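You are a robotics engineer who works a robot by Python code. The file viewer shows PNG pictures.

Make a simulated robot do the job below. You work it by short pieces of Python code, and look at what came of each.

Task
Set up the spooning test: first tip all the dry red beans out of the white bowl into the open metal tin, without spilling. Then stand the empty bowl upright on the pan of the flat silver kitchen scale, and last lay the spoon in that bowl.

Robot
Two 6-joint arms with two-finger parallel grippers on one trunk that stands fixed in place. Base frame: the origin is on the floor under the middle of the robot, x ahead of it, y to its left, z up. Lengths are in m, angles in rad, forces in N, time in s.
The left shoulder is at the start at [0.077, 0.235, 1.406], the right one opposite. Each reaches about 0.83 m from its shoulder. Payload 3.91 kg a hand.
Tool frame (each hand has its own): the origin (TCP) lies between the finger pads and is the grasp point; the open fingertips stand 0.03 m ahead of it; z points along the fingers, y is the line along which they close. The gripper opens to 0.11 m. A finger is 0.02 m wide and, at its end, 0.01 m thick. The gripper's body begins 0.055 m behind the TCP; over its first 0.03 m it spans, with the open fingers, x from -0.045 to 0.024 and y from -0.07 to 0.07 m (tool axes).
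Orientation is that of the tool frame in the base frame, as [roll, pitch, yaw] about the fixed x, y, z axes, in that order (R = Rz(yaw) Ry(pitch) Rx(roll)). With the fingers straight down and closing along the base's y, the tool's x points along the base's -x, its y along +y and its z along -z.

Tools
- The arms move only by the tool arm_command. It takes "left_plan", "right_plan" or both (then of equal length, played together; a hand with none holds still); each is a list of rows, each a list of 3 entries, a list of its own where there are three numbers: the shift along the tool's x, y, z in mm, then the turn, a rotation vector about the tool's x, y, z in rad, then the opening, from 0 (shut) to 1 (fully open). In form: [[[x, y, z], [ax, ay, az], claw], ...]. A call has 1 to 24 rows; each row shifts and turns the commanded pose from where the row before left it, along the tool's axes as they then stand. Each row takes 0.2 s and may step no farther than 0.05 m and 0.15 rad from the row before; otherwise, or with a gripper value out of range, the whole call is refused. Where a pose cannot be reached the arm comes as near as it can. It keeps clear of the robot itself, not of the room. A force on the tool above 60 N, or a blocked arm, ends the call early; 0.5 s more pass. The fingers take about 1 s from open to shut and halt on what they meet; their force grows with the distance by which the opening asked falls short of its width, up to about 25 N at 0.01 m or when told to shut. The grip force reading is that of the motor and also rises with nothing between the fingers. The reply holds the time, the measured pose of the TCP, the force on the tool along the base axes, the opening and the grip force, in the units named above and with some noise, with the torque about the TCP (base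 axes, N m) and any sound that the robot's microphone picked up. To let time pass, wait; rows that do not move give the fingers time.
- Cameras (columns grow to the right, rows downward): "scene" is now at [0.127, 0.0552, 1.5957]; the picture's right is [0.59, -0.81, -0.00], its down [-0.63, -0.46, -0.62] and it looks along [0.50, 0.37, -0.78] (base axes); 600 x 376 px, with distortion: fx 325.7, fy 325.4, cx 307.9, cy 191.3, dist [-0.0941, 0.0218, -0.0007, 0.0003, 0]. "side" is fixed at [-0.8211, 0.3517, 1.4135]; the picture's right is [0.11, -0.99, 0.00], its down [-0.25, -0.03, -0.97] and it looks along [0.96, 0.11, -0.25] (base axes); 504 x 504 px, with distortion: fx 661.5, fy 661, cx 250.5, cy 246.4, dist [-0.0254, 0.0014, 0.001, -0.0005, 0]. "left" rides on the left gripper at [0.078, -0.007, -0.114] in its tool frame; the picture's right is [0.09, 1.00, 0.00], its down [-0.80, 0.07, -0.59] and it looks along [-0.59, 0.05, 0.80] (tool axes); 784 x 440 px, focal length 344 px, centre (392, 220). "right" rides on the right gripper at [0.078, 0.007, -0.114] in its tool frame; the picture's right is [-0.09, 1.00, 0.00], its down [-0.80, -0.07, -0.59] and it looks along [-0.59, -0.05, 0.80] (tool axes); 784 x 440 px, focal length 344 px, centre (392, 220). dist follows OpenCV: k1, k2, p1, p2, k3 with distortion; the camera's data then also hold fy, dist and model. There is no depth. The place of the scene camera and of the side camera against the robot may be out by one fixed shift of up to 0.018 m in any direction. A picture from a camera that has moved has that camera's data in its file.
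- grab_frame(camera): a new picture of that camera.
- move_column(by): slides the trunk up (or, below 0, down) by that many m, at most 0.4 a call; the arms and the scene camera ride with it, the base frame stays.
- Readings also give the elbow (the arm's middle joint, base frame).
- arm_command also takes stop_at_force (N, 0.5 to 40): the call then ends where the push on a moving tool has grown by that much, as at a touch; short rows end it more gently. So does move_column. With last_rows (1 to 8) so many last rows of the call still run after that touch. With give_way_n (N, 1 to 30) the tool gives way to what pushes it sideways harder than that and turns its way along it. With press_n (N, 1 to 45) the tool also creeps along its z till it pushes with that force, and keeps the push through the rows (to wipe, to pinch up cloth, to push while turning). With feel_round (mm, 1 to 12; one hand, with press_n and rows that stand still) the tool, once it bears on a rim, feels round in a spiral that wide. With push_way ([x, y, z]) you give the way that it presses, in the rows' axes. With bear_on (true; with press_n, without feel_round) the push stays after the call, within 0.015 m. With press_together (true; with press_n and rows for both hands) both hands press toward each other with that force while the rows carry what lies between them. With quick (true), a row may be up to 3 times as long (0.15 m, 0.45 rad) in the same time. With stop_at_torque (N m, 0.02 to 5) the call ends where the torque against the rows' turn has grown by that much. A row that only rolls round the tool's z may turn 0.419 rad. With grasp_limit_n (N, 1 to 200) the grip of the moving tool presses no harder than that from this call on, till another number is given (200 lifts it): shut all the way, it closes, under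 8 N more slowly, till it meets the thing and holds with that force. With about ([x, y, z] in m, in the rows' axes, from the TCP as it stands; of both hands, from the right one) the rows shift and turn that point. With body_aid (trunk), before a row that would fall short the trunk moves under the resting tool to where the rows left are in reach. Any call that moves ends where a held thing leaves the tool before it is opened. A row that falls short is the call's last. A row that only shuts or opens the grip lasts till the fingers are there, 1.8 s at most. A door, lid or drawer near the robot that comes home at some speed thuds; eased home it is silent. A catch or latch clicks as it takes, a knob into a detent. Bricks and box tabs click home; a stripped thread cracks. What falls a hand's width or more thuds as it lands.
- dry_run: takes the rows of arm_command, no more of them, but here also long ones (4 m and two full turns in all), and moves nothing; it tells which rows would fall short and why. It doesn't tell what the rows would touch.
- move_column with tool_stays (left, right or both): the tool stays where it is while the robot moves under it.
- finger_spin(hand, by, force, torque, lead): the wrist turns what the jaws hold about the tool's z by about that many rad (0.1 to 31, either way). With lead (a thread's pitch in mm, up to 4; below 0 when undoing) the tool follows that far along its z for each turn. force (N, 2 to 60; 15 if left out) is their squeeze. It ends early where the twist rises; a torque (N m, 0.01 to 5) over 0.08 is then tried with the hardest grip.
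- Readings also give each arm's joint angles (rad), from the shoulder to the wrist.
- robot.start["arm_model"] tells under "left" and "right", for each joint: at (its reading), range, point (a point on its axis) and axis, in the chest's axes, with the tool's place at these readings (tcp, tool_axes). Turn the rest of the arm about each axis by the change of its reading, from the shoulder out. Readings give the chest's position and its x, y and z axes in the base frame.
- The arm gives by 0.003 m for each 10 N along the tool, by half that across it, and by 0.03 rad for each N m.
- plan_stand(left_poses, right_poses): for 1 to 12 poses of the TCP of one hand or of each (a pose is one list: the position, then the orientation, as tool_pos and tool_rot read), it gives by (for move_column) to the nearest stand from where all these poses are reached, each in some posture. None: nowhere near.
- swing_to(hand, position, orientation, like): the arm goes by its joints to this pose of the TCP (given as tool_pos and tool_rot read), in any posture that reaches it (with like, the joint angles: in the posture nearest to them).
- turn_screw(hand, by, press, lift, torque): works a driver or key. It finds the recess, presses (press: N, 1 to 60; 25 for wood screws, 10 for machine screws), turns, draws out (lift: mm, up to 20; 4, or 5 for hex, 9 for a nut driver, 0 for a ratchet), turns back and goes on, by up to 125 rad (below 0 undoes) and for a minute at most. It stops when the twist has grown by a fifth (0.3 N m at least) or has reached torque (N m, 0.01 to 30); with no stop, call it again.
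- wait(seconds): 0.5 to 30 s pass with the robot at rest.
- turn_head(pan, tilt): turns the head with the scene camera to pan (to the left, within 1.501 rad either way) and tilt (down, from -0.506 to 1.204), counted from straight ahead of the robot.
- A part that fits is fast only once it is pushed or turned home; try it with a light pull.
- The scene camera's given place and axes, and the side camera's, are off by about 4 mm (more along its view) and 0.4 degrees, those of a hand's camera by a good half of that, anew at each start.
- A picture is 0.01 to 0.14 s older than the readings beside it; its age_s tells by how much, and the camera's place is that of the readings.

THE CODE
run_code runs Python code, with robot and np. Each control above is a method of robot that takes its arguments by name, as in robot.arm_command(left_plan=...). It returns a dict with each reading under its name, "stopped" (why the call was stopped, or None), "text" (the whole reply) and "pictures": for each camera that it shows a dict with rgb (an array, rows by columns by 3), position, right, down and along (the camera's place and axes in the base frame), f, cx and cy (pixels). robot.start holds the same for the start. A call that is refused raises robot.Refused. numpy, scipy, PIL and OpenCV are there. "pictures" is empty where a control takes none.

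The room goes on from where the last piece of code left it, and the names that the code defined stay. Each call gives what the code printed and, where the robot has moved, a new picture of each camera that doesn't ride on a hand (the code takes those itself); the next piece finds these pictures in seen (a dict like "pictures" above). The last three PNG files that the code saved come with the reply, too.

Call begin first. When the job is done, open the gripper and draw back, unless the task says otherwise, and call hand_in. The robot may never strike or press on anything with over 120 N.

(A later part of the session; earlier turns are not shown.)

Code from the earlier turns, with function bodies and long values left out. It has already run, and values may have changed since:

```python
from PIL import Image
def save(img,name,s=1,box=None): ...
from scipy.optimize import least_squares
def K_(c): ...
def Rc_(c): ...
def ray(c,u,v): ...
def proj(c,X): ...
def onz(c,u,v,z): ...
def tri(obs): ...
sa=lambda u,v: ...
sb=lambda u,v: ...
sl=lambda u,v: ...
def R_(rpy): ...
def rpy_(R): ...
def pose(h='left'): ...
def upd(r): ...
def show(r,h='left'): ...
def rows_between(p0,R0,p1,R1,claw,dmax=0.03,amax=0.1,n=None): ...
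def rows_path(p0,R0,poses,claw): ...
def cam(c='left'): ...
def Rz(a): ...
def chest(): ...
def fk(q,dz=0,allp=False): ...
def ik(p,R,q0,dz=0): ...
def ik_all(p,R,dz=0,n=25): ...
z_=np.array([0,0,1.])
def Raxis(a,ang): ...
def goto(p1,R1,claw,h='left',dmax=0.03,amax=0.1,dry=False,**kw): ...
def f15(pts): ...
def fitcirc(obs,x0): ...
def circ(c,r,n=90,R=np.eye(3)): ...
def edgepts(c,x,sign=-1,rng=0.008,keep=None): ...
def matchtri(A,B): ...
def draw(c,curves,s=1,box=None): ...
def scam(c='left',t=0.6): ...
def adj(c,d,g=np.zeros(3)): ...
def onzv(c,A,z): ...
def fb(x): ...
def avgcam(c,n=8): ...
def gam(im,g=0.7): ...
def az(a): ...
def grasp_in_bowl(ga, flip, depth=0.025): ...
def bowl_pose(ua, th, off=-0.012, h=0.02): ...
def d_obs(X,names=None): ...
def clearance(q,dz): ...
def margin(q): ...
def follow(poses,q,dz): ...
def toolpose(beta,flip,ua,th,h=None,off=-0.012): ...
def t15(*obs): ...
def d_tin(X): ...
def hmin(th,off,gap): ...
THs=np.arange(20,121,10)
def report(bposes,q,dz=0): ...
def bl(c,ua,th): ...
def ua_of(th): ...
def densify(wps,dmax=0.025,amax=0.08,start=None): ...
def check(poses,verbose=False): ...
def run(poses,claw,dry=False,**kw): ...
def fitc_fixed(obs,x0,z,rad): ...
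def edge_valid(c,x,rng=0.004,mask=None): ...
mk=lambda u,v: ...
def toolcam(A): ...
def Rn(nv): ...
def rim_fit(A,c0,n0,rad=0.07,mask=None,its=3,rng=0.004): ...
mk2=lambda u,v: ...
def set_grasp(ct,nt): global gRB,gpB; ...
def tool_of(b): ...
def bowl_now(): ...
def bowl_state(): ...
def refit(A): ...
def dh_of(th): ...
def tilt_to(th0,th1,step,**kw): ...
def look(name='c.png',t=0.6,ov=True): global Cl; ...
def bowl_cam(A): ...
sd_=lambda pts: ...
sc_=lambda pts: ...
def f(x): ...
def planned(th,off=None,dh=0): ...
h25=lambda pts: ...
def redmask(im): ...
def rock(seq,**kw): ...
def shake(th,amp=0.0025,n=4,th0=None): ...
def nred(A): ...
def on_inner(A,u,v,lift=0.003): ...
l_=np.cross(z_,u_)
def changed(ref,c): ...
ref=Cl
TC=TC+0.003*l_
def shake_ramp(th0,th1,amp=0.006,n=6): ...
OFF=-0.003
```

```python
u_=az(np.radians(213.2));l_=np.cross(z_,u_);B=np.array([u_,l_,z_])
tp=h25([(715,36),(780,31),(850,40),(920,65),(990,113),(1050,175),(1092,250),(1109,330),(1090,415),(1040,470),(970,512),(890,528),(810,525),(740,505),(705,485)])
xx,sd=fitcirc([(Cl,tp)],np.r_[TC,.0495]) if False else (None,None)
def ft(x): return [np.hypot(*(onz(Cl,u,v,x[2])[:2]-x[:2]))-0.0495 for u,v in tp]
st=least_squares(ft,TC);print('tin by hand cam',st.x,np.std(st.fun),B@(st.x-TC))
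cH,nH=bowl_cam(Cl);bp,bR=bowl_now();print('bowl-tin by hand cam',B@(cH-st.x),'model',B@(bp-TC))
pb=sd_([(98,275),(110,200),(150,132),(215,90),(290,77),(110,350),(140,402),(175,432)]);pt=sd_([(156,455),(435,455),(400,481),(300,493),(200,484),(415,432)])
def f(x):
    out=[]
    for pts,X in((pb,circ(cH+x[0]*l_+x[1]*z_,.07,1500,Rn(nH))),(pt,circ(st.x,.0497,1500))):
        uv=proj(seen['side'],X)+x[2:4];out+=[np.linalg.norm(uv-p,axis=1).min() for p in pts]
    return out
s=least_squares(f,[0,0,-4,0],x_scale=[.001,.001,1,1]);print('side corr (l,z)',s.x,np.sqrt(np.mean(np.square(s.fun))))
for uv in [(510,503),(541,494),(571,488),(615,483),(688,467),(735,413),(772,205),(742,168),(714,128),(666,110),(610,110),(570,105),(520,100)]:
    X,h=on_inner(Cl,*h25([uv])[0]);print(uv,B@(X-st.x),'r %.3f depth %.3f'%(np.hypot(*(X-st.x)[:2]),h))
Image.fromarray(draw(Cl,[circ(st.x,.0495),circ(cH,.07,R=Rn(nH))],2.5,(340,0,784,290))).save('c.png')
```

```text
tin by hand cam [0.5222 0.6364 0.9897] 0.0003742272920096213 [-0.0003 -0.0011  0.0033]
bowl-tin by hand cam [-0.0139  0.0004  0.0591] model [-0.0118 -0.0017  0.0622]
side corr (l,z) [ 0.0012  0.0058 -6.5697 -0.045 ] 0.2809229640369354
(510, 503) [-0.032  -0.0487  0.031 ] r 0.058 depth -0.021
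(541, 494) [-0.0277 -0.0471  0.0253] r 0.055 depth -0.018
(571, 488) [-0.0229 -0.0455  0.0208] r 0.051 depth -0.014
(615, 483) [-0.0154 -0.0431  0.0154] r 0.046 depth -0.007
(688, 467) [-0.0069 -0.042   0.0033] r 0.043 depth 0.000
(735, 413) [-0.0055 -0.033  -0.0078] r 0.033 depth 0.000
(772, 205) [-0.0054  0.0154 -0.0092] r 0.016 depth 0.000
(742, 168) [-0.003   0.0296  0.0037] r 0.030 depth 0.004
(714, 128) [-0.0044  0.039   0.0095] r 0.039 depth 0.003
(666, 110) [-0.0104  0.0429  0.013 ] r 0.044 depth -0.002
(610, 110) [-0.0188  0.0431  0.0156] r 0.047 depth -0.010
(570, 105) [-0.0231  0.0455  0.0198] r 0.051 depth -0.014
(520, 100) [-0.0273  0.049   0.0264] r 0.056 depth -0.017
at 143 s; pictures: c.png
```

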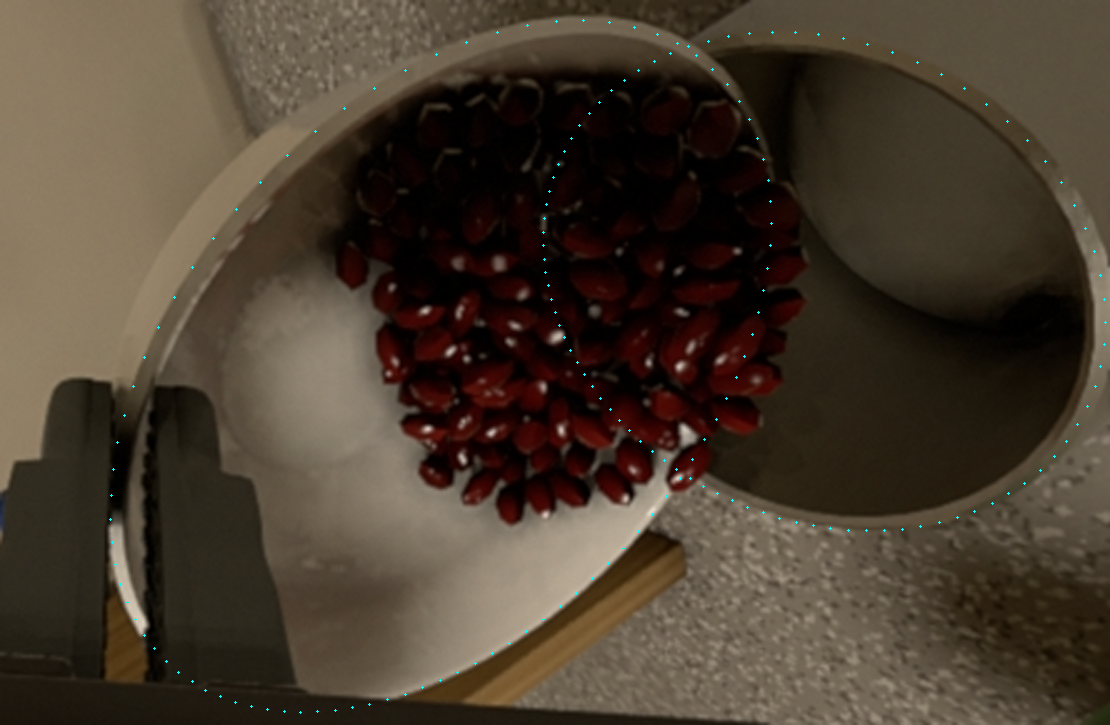

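```python
TC=TC-0.0012*l_
OFF=-0.002
r=shake_ramp(83,84.5,amp=0.007);look('b.png',ov=False)
r=shake_ramp(84.5,86,amp=0.007);look(ov=False)
```

```text
model: err 0.0000 margin 0.84 clear (np.float64(0.08401004411363637), 'green', 8) [ 0.0782  0.8381  0.      1.588  -0.1071 -0.8968  2.1542] 14
t 146.3 stop None pos [0.5439, 0.6161, 1.1096] rot [-2.032, 0.454, -1.05] F [0.4, 0.3, -3.4] T [-0.12, -0.02, 0.0] w 0.0056 g 25.3 q [0.066, 0.841, 0.0, 1.609, -0.115, -0.908, 2.166]
t 146.9 stop None pos [0.5451, 0.6155, 1.1088] rot [-2.032, 0.454, -1.05] F [-0.9, 0.5, -3.0] T [-0.13, 0.06, 0.01] w 0.0056 g 25.2 q [0.066, 0.84, 0.0, 1.611, -0.115, -0.909, 2.166]
tilt 84.5 ua 213.8 roll -0.0 lip along -0.0021 side 0.0009 h -0.0103 gap 0.0050
model: err 0.0000 margin 0.81 clear (np.float64(0.082391615721725), 'green', 8) [ 0.0658  0.8277  0.      1.5978 -0.1552 -0.8894  2.1889] 14
t 150.1 stop None pos [0.542, 0.6137, 1.1109] rot [-2.002, 0.456, -1.028] F [0.3, 0.4, -2.6] T [-0.09, 0.0, 0.01] w 0.0056 g 25.0 q [0.052, 0.831, 0.0, 1.628, -0.166, -0.909, 2.203]
t 150.7 stop None pos [0.5422, 0.6137, 1.1109] rot [-2.002, 0.456, -1.028] F [0.5, -0.5, -2.9] T [-0.12, 0.04, 0.01] w 0.0056 g 24.7 q [0.052, 0.831, 0.0, 1.628, -0.166, -0.909, 2.203]
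tilt 86.1 ua 214.3 roll -0.0 lip along -0.0020 side 0.0008 h -0.0083 gap 0.0065
at 151 s; pictures: scene, side, b.png, c.png, a.png
```

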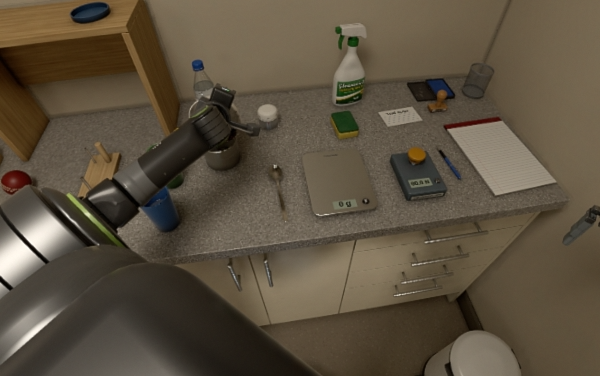

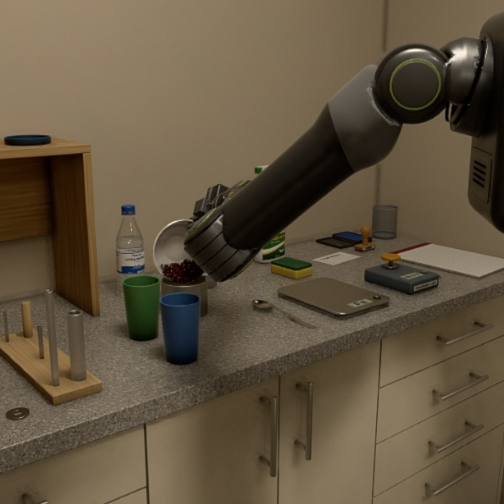

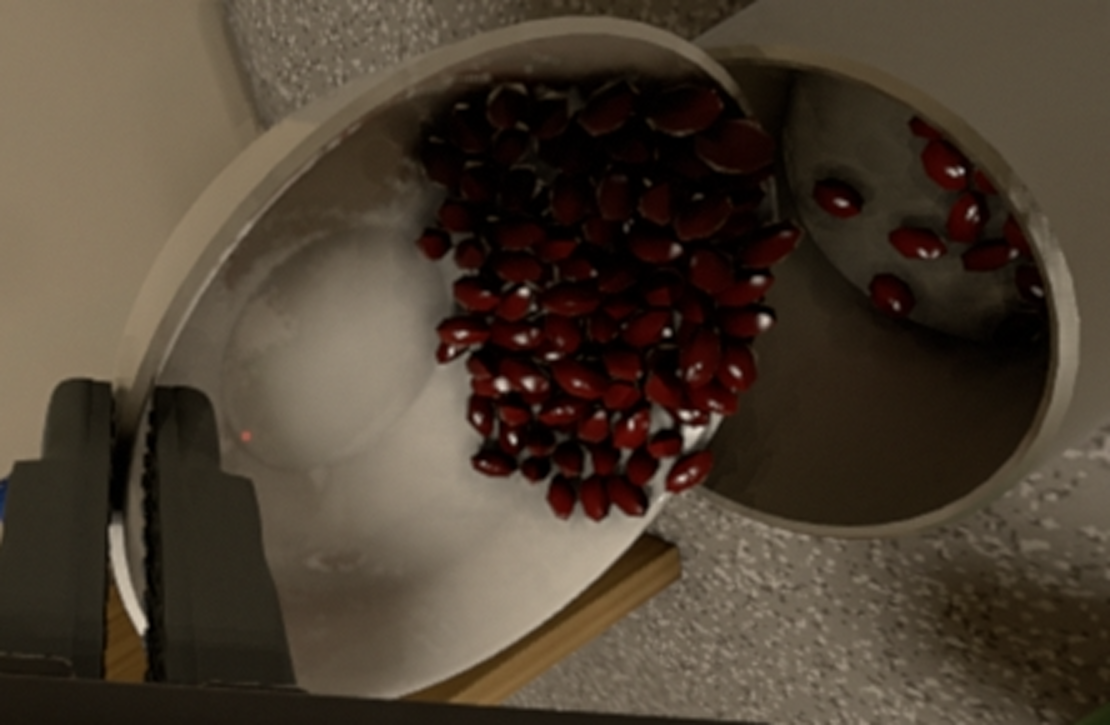

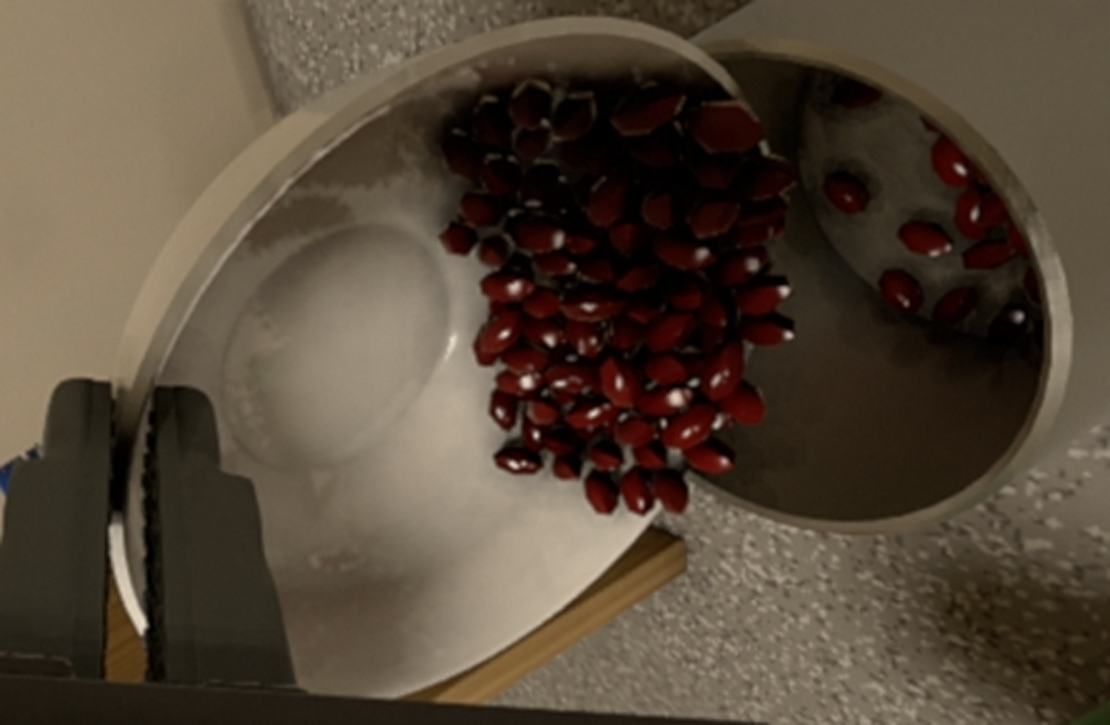

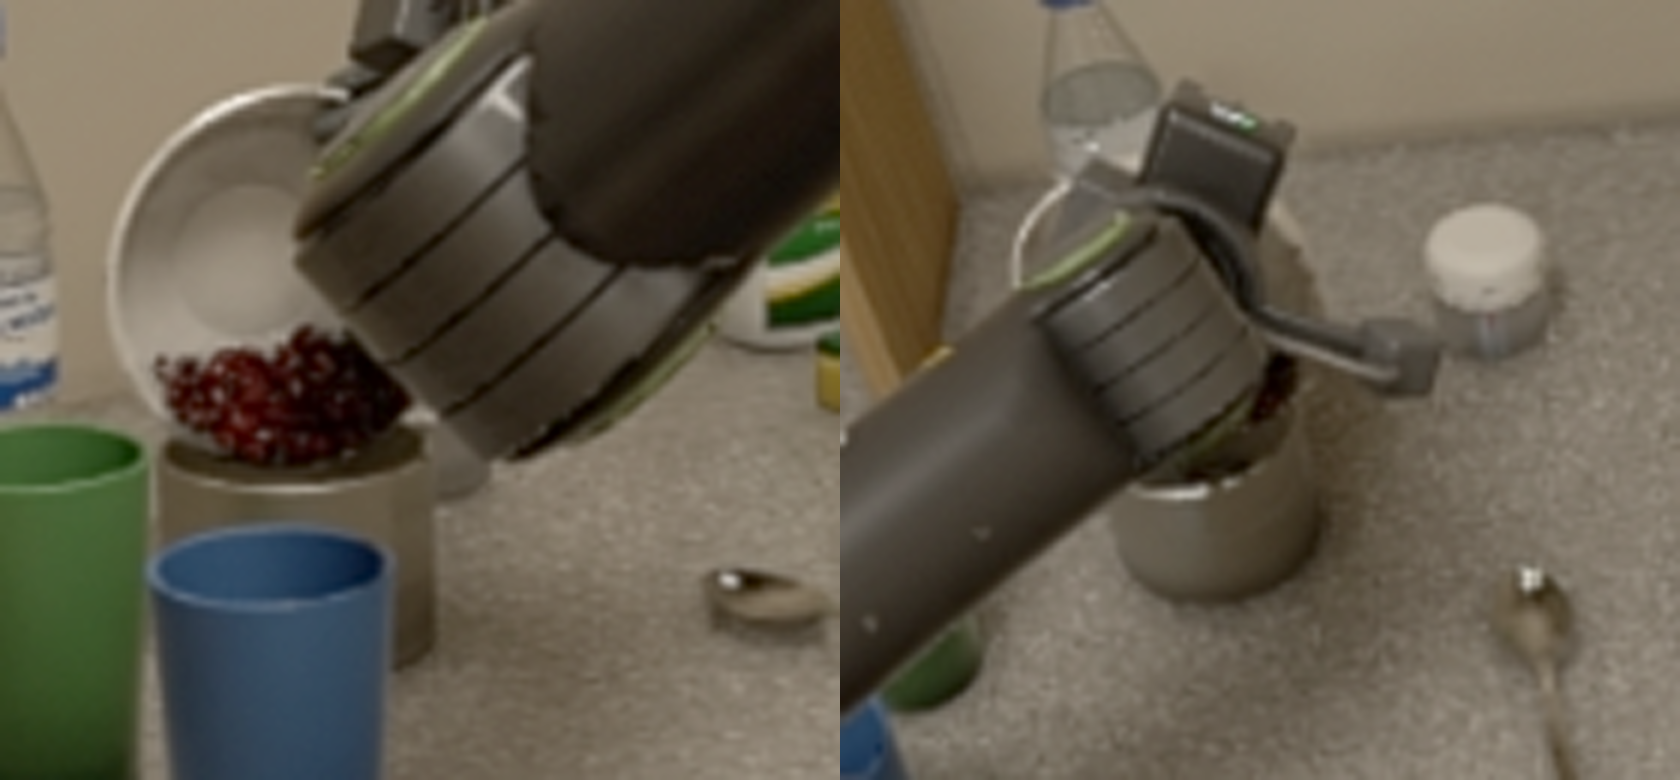

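```python
def edges(uvs,tp):
    th_=bowl_now()[1];ua=np.arctan2(-th_[0,1],th_[1,1]);u=az(ua);B=np.array([u,np.cross(z_,u),z_])
    tp=h25(tp)
    st=least_squares(lambda x:[np.hypot(*(onz(Cl,a,b,x[2])[:2]-x[:2]))-0.0495 for a,b in tp],TC);print('tin',st.x,np.std(st.fun),B@(st.x-TC),'bowl-tin',B@(bowl_cam(Cl)[0]-st.x))
    for uv in uvs:
        X,h=on_inner(Cl,*h25([uv])[0]);print(uv,B@(X-st.x),'r %.3f depth %.3f'%(np.hypot(*(X-st.x)[:2]),h))
edges([(518,460),(601,492),(637,490),(671,490),(710,457),(728,127),(645,110),(575,117),(530,105)],[(710,42),(770,40),(840,55),(910,88),(980,143),(1035,210),(1065,280),(1071,340),(1052,420),(1000,485),(930,522),(860,533),(790,525),(730,503)])
```

```text
tin [0.5213 0.6372 0.9854] 0.00028714896719234513 [-0.0001 -0.0011 -0.001 ] bowl-tin [-0.0079  0.0023  0.0607]
(518, 460) [-0.0321 -0.0395  0.0267] r 0.051 depth -0.026
(601, 492) [-0.0134 -0.043   0.0197] r 0.045 depth -0.008
(637, 490) [-0.0073 -0.0412  0.0156] r 0.042 depth -0.002
(671, 490) [-0.001  -0.039   0.0129] r 0.039 depth 0.004
(710, 457) [-0.0038 -0.0406 -0.0014] r 0.041 depth 0.000
(728, 127) [-0.0041  0.0375  0.0042] r 0.038 depth 0.000
(645, 110) [-0.0101  0.0449  0.0157] r 0.046 depth -0.005
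(575, 117) [-0.0213  0.0437  0.0192] r 0.049 depth -0.016
(530, 105) [-0.0238  0.0488  0.0264] r 0.054 depth -0.018
at 151 s; pictures: none, as the robot has not moved
```

```python
TC=TC-0.0005*l_
r=shake_ramp(86,87.2,amp=0.007);look('b.png',ov=False)
r=shake_ramp(87.2,88.5,amp=0.007);look(ov=False)
```

```text
model: err 0.0000 margin 0.78 clear (np.float64(0.08079483402357727), 'green', 8) [ 0.0558  0.8197  0.      1.6044 -0.194  -0.8829  2.2172] 14
t 153.9 stop None pos [0.5392, 0.6134, 1.1101] rot [-1.975, 0.458, -1.022] F [-0.2, 0.6, -3.3] T [-0.12, 0.05, 0.0] w 0.0056 g 25.3 q [0.037, 0.833, 0.0, 1.635, -0.195, -0.89, 2.231]
t 154.5 stop None pos [0.5395, 0.6133, 1.11] rot [-1.975, 0.458, -1.022] F [-0.1, 1.2, -2.7] T [-0.12, 0.0, -0.02] w 0.0056 g 25.5 q [0.037, 0.833, 0.0, 1.635, -0.195, -0.892, 2.231]
tilt 87.5 ua 214.0 roll -0.1 lip along -0.0029 side 0.0000 h -0.0092 gap 0.0065
model: err 0.0000 margin 0.75 clear (np.float64(0.07952550373636688), 'green', 8) [ 0.046   0.8094  0.      1.6109 -0.2375 -0.8769  2.2472] 14
t 157.5 stop None pos [0.5363, 0.6135, 1.1094] rot [-1.962, 0.454, -1.006] F [0.2, 0.3, -3.1] T [-0.1, 0.04, 0.05] w 0.0056 g 24.8 q [0.028, 0.827, 0.0, 1.637, -0.222, -0.888, 2.255]
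t 158.1 stop None pos [0.5363, 0.6132, 1.1099] rot [-1.962, 0.454, -1.006] F [-0.3, 0.6, -2.4] T [-0.11, 0.0, -0.02] w 0.0056 g 25.2 q [0.03, 0.826, 0.0, 1.637, -0.222, -0.888, 2.255]
tilt 88.1 ua 214.5 roll 0.2 lip along -0.0015 side -0.0011 h -0.0094 gap 0.0056
at 158 s; pictures: scene, side, b.png, c.png, a.png
```

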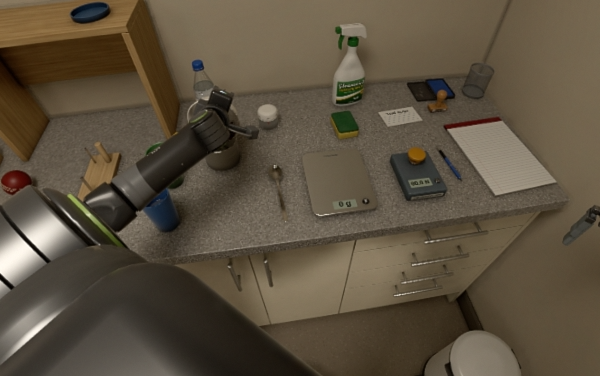

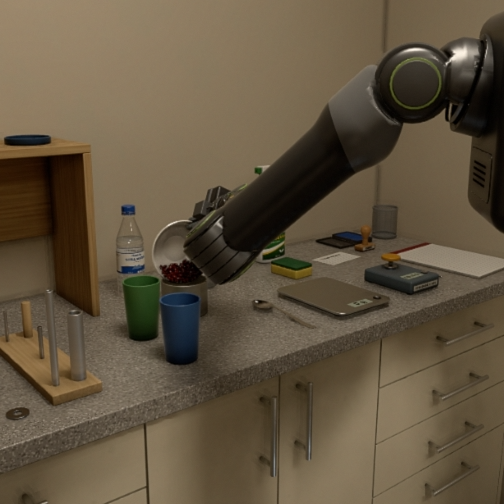

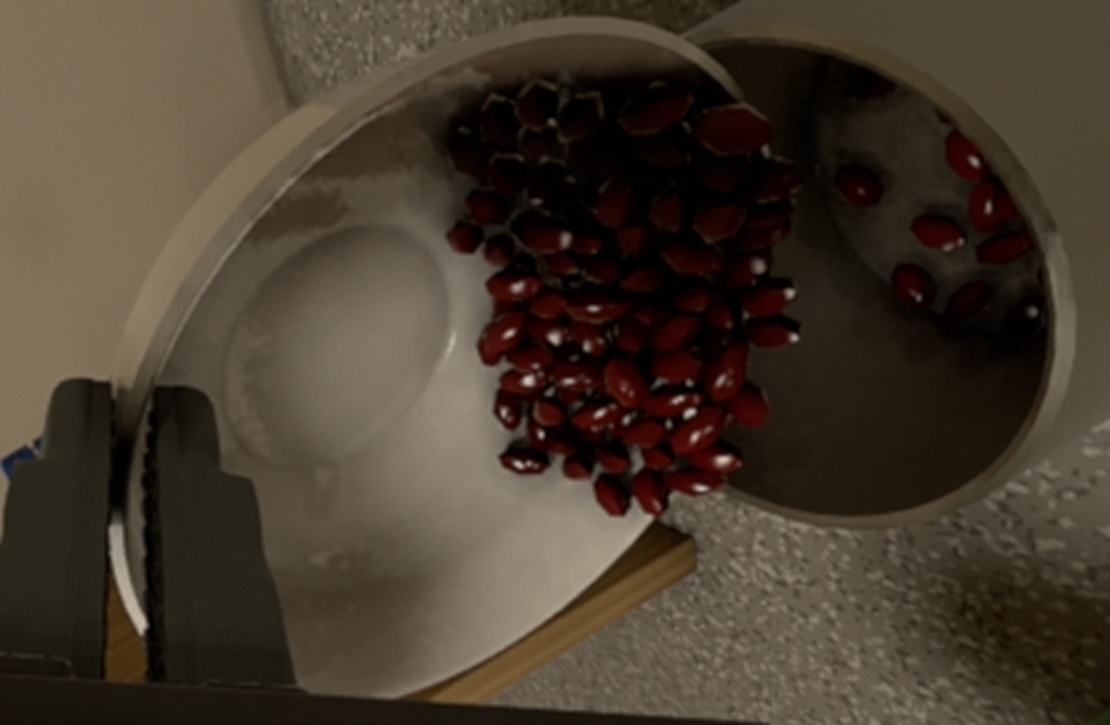

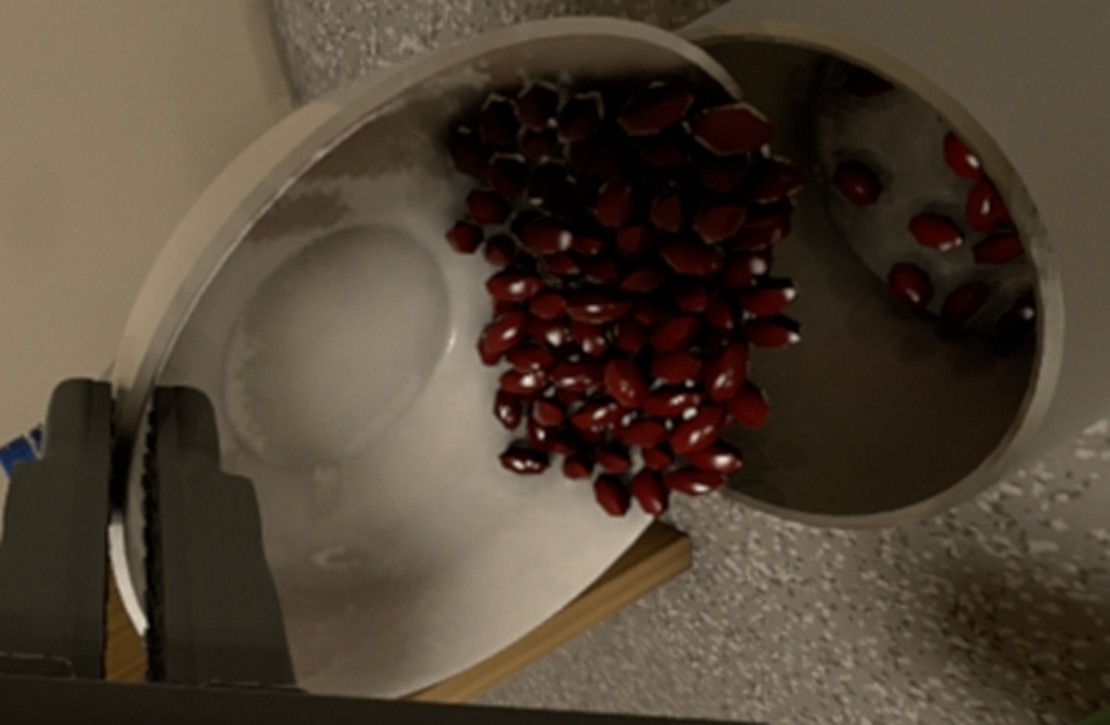

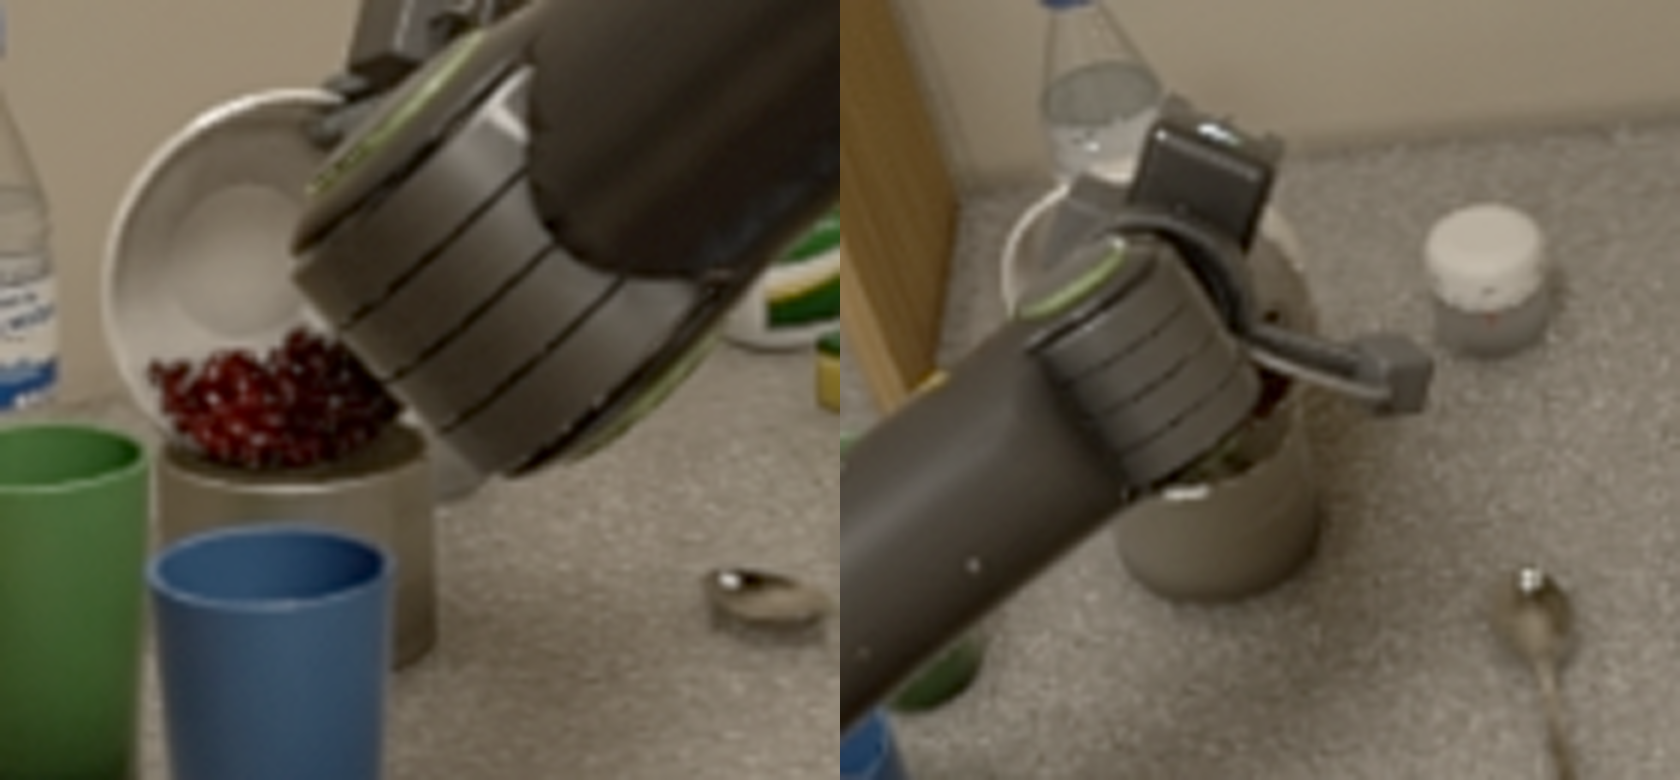

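```python
cmd=tool_of(planned(88.5))
def runc(poses,claw,**kw):
    global cmd
    w,q=check(poses);print('model: err %.4f margin %.2f clear %s'%tuple(w),q,len(poses))
    rows=rows_path(*cmd,poses,claw)
    for i in range(0,len(rows),24):
        d=robot.dry_run(left_plan=rows[i:i+24])
        if 'every row is in reach' not in d['text']: print('DRY',i,d['text']);return None
        r=upd(robot.arm_command(left_plan=rows[i:i+24],**kw));cmd=poses[min(i+24,len(poses))-1]
        if r['stopped']: cmd=pose();break
    show(r);return r
def shake_ramp(th0,th1,amp=0.006,n=6):
    seq=[tool_of(planned(th0))]*2;ths=np.linspace(th0,th1,2*n)
    for i,t in enumerate(ths):
        b=planned(t);u=az(np.radians(ua_of(t)));seq.append(tool_of((b[0]+u*amp*(1 if i%2==0 else -1),b[1])))
    seq+=[tool_of(planned(th1))]*2
    return runc(seq,0)
TC=TC+0.002*l_
r=shake_ramp(88.5,90,amp=0.007);look('b.png',ov=False)
r=shake_ramp(90,91.5,amp=0.007);look(ov=False)
```

```text
model: err 0.0000 margin 0.72 clear (np.float64(0.07939332164120266), 'green', 8) [ 0.0388  0.7919  0.      1.6184 -0.291  -0.8737  2.2777] 16
t 161.7 stop None pos [0.5359, 0.6085, 1.1118] rot [-1.926, 0.461, -0.986] F [0.1, 0.7, -2.4] T [-0.16, 0.06, 0.0] w 0.0056 g 24.7 q [0.024, 0.805, 0.0, 1.648, -0.284, -0.888, 2.281]
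t 162.3 stop None pos [0.5359, 0.6085, 1.1115] rot [-1.926, 0.461, -0.986] F [0.1, -0.6, -1.9] T [-0.11, 0.04, -0.02] w 0.0056 g 25.4 q [0.024, 0.805, 0.0, 1.648, -0.284, -0.888, 2.283]
tilt 90.0 ua 214.8 roll -0.2 lip along -0.0027 side -0.0003 h -0.0075 gap 0.0078
model: err 0.0000 margin 0.69 clear (np.float64(0.07812458883436948), 'green', 8) [ 0.0275  0.7809  0.      1.6251 -0.3397 -0.865   2.3108] 16
t 165.9 stop None pos [0.5323, 0.6068, 1.1102] rot [-1.902, 0.455, -0.971] F [-0.3, -0.7, -2.6] T [-0.13, 0.04, 0.03] w 0.0056 g 24.4 q [0.01, 0.798, 0.0, 1.655, -0.323, -0.878, 2.316]
t 166.5 stop None pos [0.5326, 0.607, 1.11] rot [-1.902, 0.455, -0.971] F [0.1, -0.4, -1.9] T [-0.14, 0.02, 0.01] w 0.0056 g 25.0 q [0.01, 0.798, 0.0, 1.655, -0.323, -0.878, 2.316]
tilt 91.2 ua 215.0 roll 0.2 lip along -0.0019 side -0.0001 h -0.0090 gap 0.0067
at 166 s; pictures: scene, side, b.png, c.png, a.png
```

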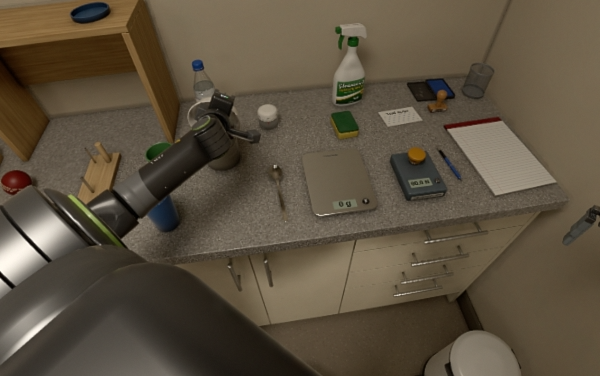

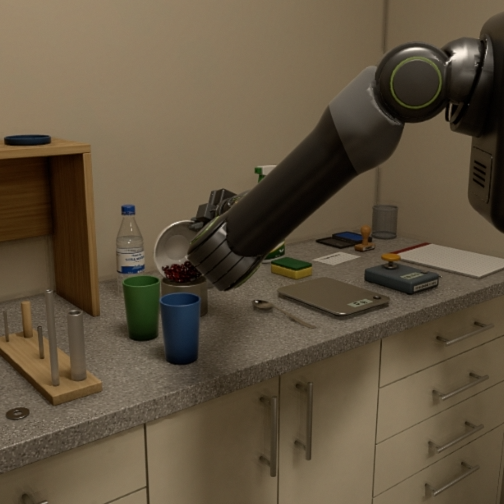

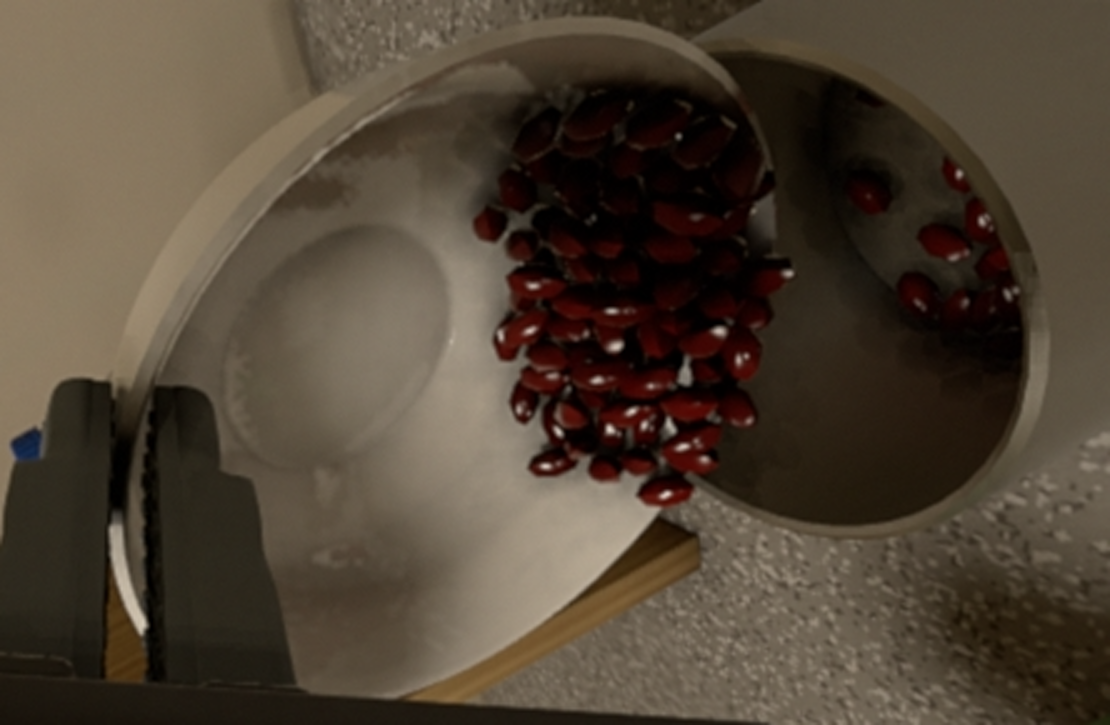

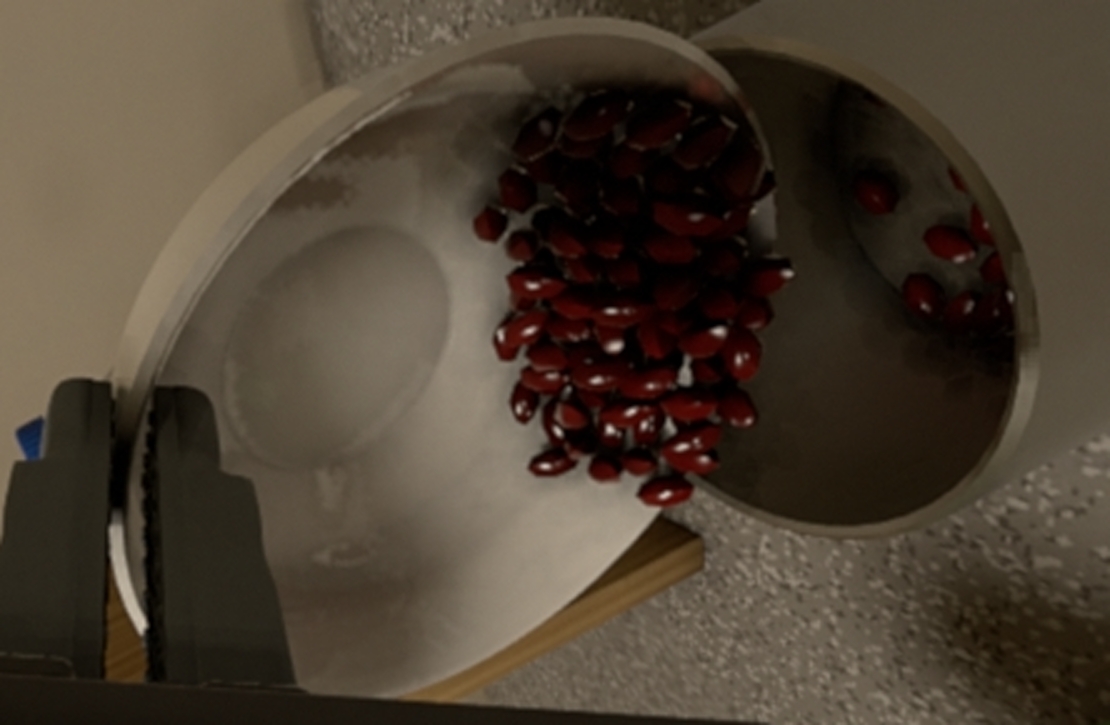

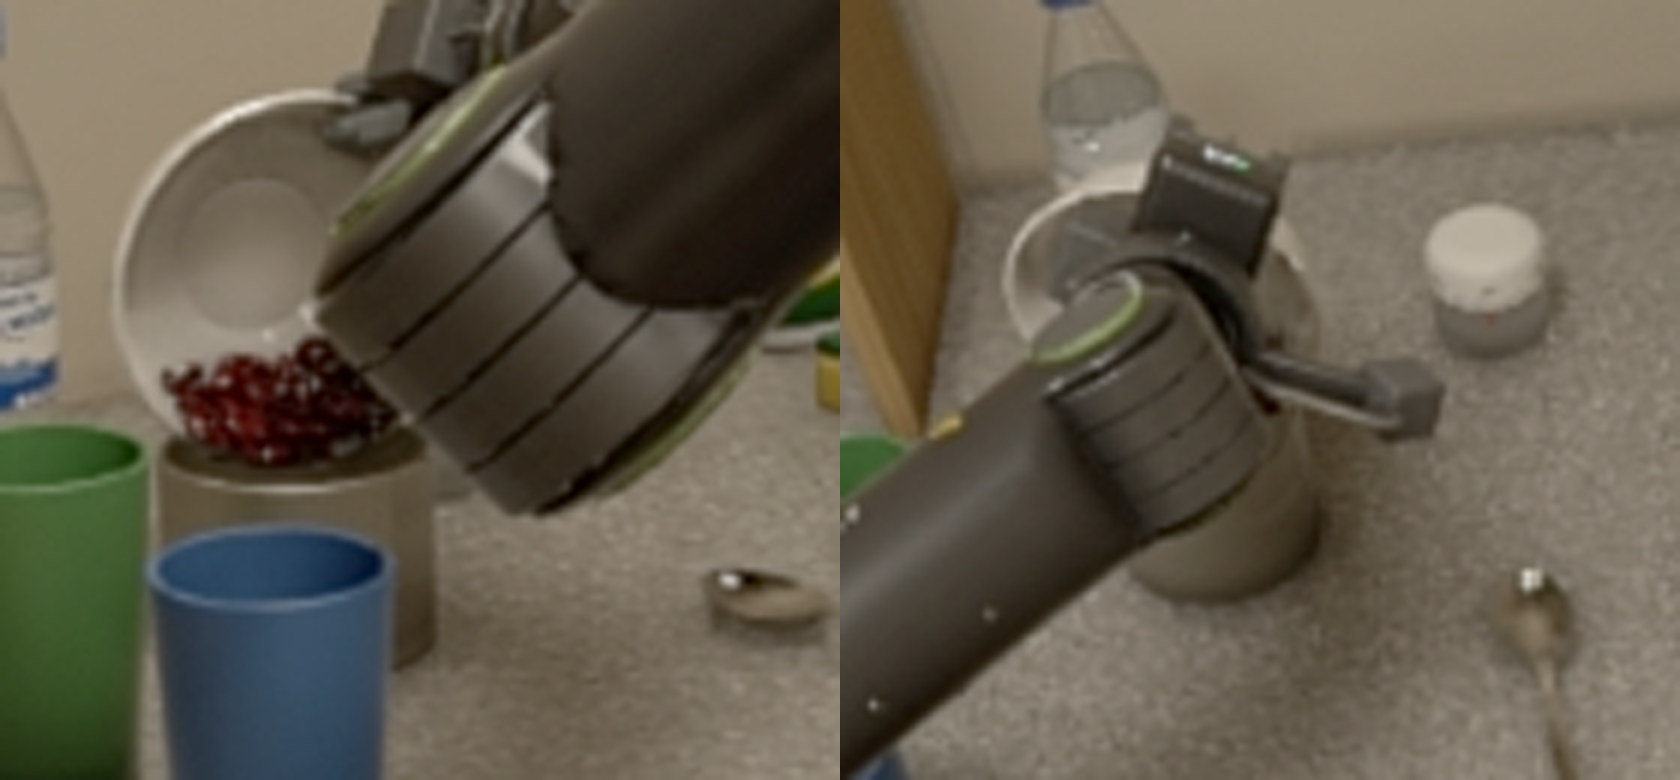

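```python
r=shake_ramp(91.5,93,amp=0.007);r=shake_ramp(93,94.5,amp=0.007);look('b.png',ov=False)
r=shake_ramp(94.5,96,amp=0.007);r=shake_ramp(96,97.5,amp=0.007);look(ov=False)
```

```text
model: err 0.0000 margin 0.66 clear (np.float64(0.07687473099169952), 'green', 8) [ 0.0164  0.7696  0.      1.631  -0.3895 -0.8567  2.3445] 16
t 169.9 stop None pos [0.5285, 0.6055, 1.109] rot [-1.866, 0.455, -0.946] F [-0.1, 0.2, -3.3] T [-0.12, 0.04, -0.02] w 0.0056 g 25.2 q [0.003, 0.78, 0.0, 1.656, -0.387, -0.871, 2.354]
model: err 0.0000 margin 0.62 clear (np.float64(0.07557354848332273), 'green', 8) [ 0.0065  0.7577  0.      1.6341 -0.4404 -0.8476  2.3787] 16
t 173.5 stop None pos [0.5257, 0.6044, 1.1086] rot [-1.838, 0.456, -0.936] F [-0.2, 0.6, -3.4] T [-0.08, 0.02, 0.0] w 0.0056 g 24.7 q [-0.01, 0.77, 0.0, 1.66, -0.436, -0.857, 2.388]
t 174.1 stop None pos [0.5261, 0.6045, 1.1083] rot [-1.838, 0.456, -0.936] F [-0.1, -0.8, -3.0] T [-0.11, 0.04, -0.02] w 0.0056 g 25.6 q [-0.01, 0.77, 0.0, 1.66, -0.436, -0.857, 2.388]
tilt 94.5 ua 215.4 roll 0.1 lip along -0.0025 side -0.0021 h -0.0099 gap 0.0048
model: err 0.0000 margin 0.59 clear (np.float64(0.0743506320452777), 'green', 8) [-0.0039  0.7454  0.      1.6386 -0.4926 -0.8404  2.4136] 16
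t 177.6 stop None pos [0.5244, 0.6021, 1.1092] rot [-1.814, 0.454, -0.926] F [-0.8, -0.2, -2.5] T [-0.1, 0.04, -0.02] w 0.0056 g 25.1 q [-0.021, 0.763, 0.0, 1.669, -0.476, -0.852, 2.417]
model: err 0.0000 margin 0.55 clear (np.float64(0.07321355336750116), 'green', 8) [-0.0121  0.7322  0.      1.6392 -0.5458 -0.8323  2.4486] 16
t 181.3 stop None pos [0.5209, 0.6, 1.1095] rot [-1.78, 0.457, -0.902] F [-0.2, -0.9, -3.0] T [-0.12, 0.06, 0.0] w 0.0056 g 25.2 q [-0.033, 0.747, 0.0, 1.67, -0.543, -0.846, 2.457]
t 181.9 stop None pos [0.5202, 0.6004, 1.1089] rot [-1.78, 0.457, -0.902] F [0.2, -0.4, -2.0] T [-0.12, 0.04, 0.0] w 0.0056 g 24.8 q [-0.031, 0.747, 0.0, 1.67, -0.543, -0.846, 2.456]
tilt 97.5 ua 215.9 roll -0.0 lip along -0.0019 side -0.0027 h -0.0081 gap 0.0058
at 182 s; pictures: scene, side, b.png, c.png, a.png
```

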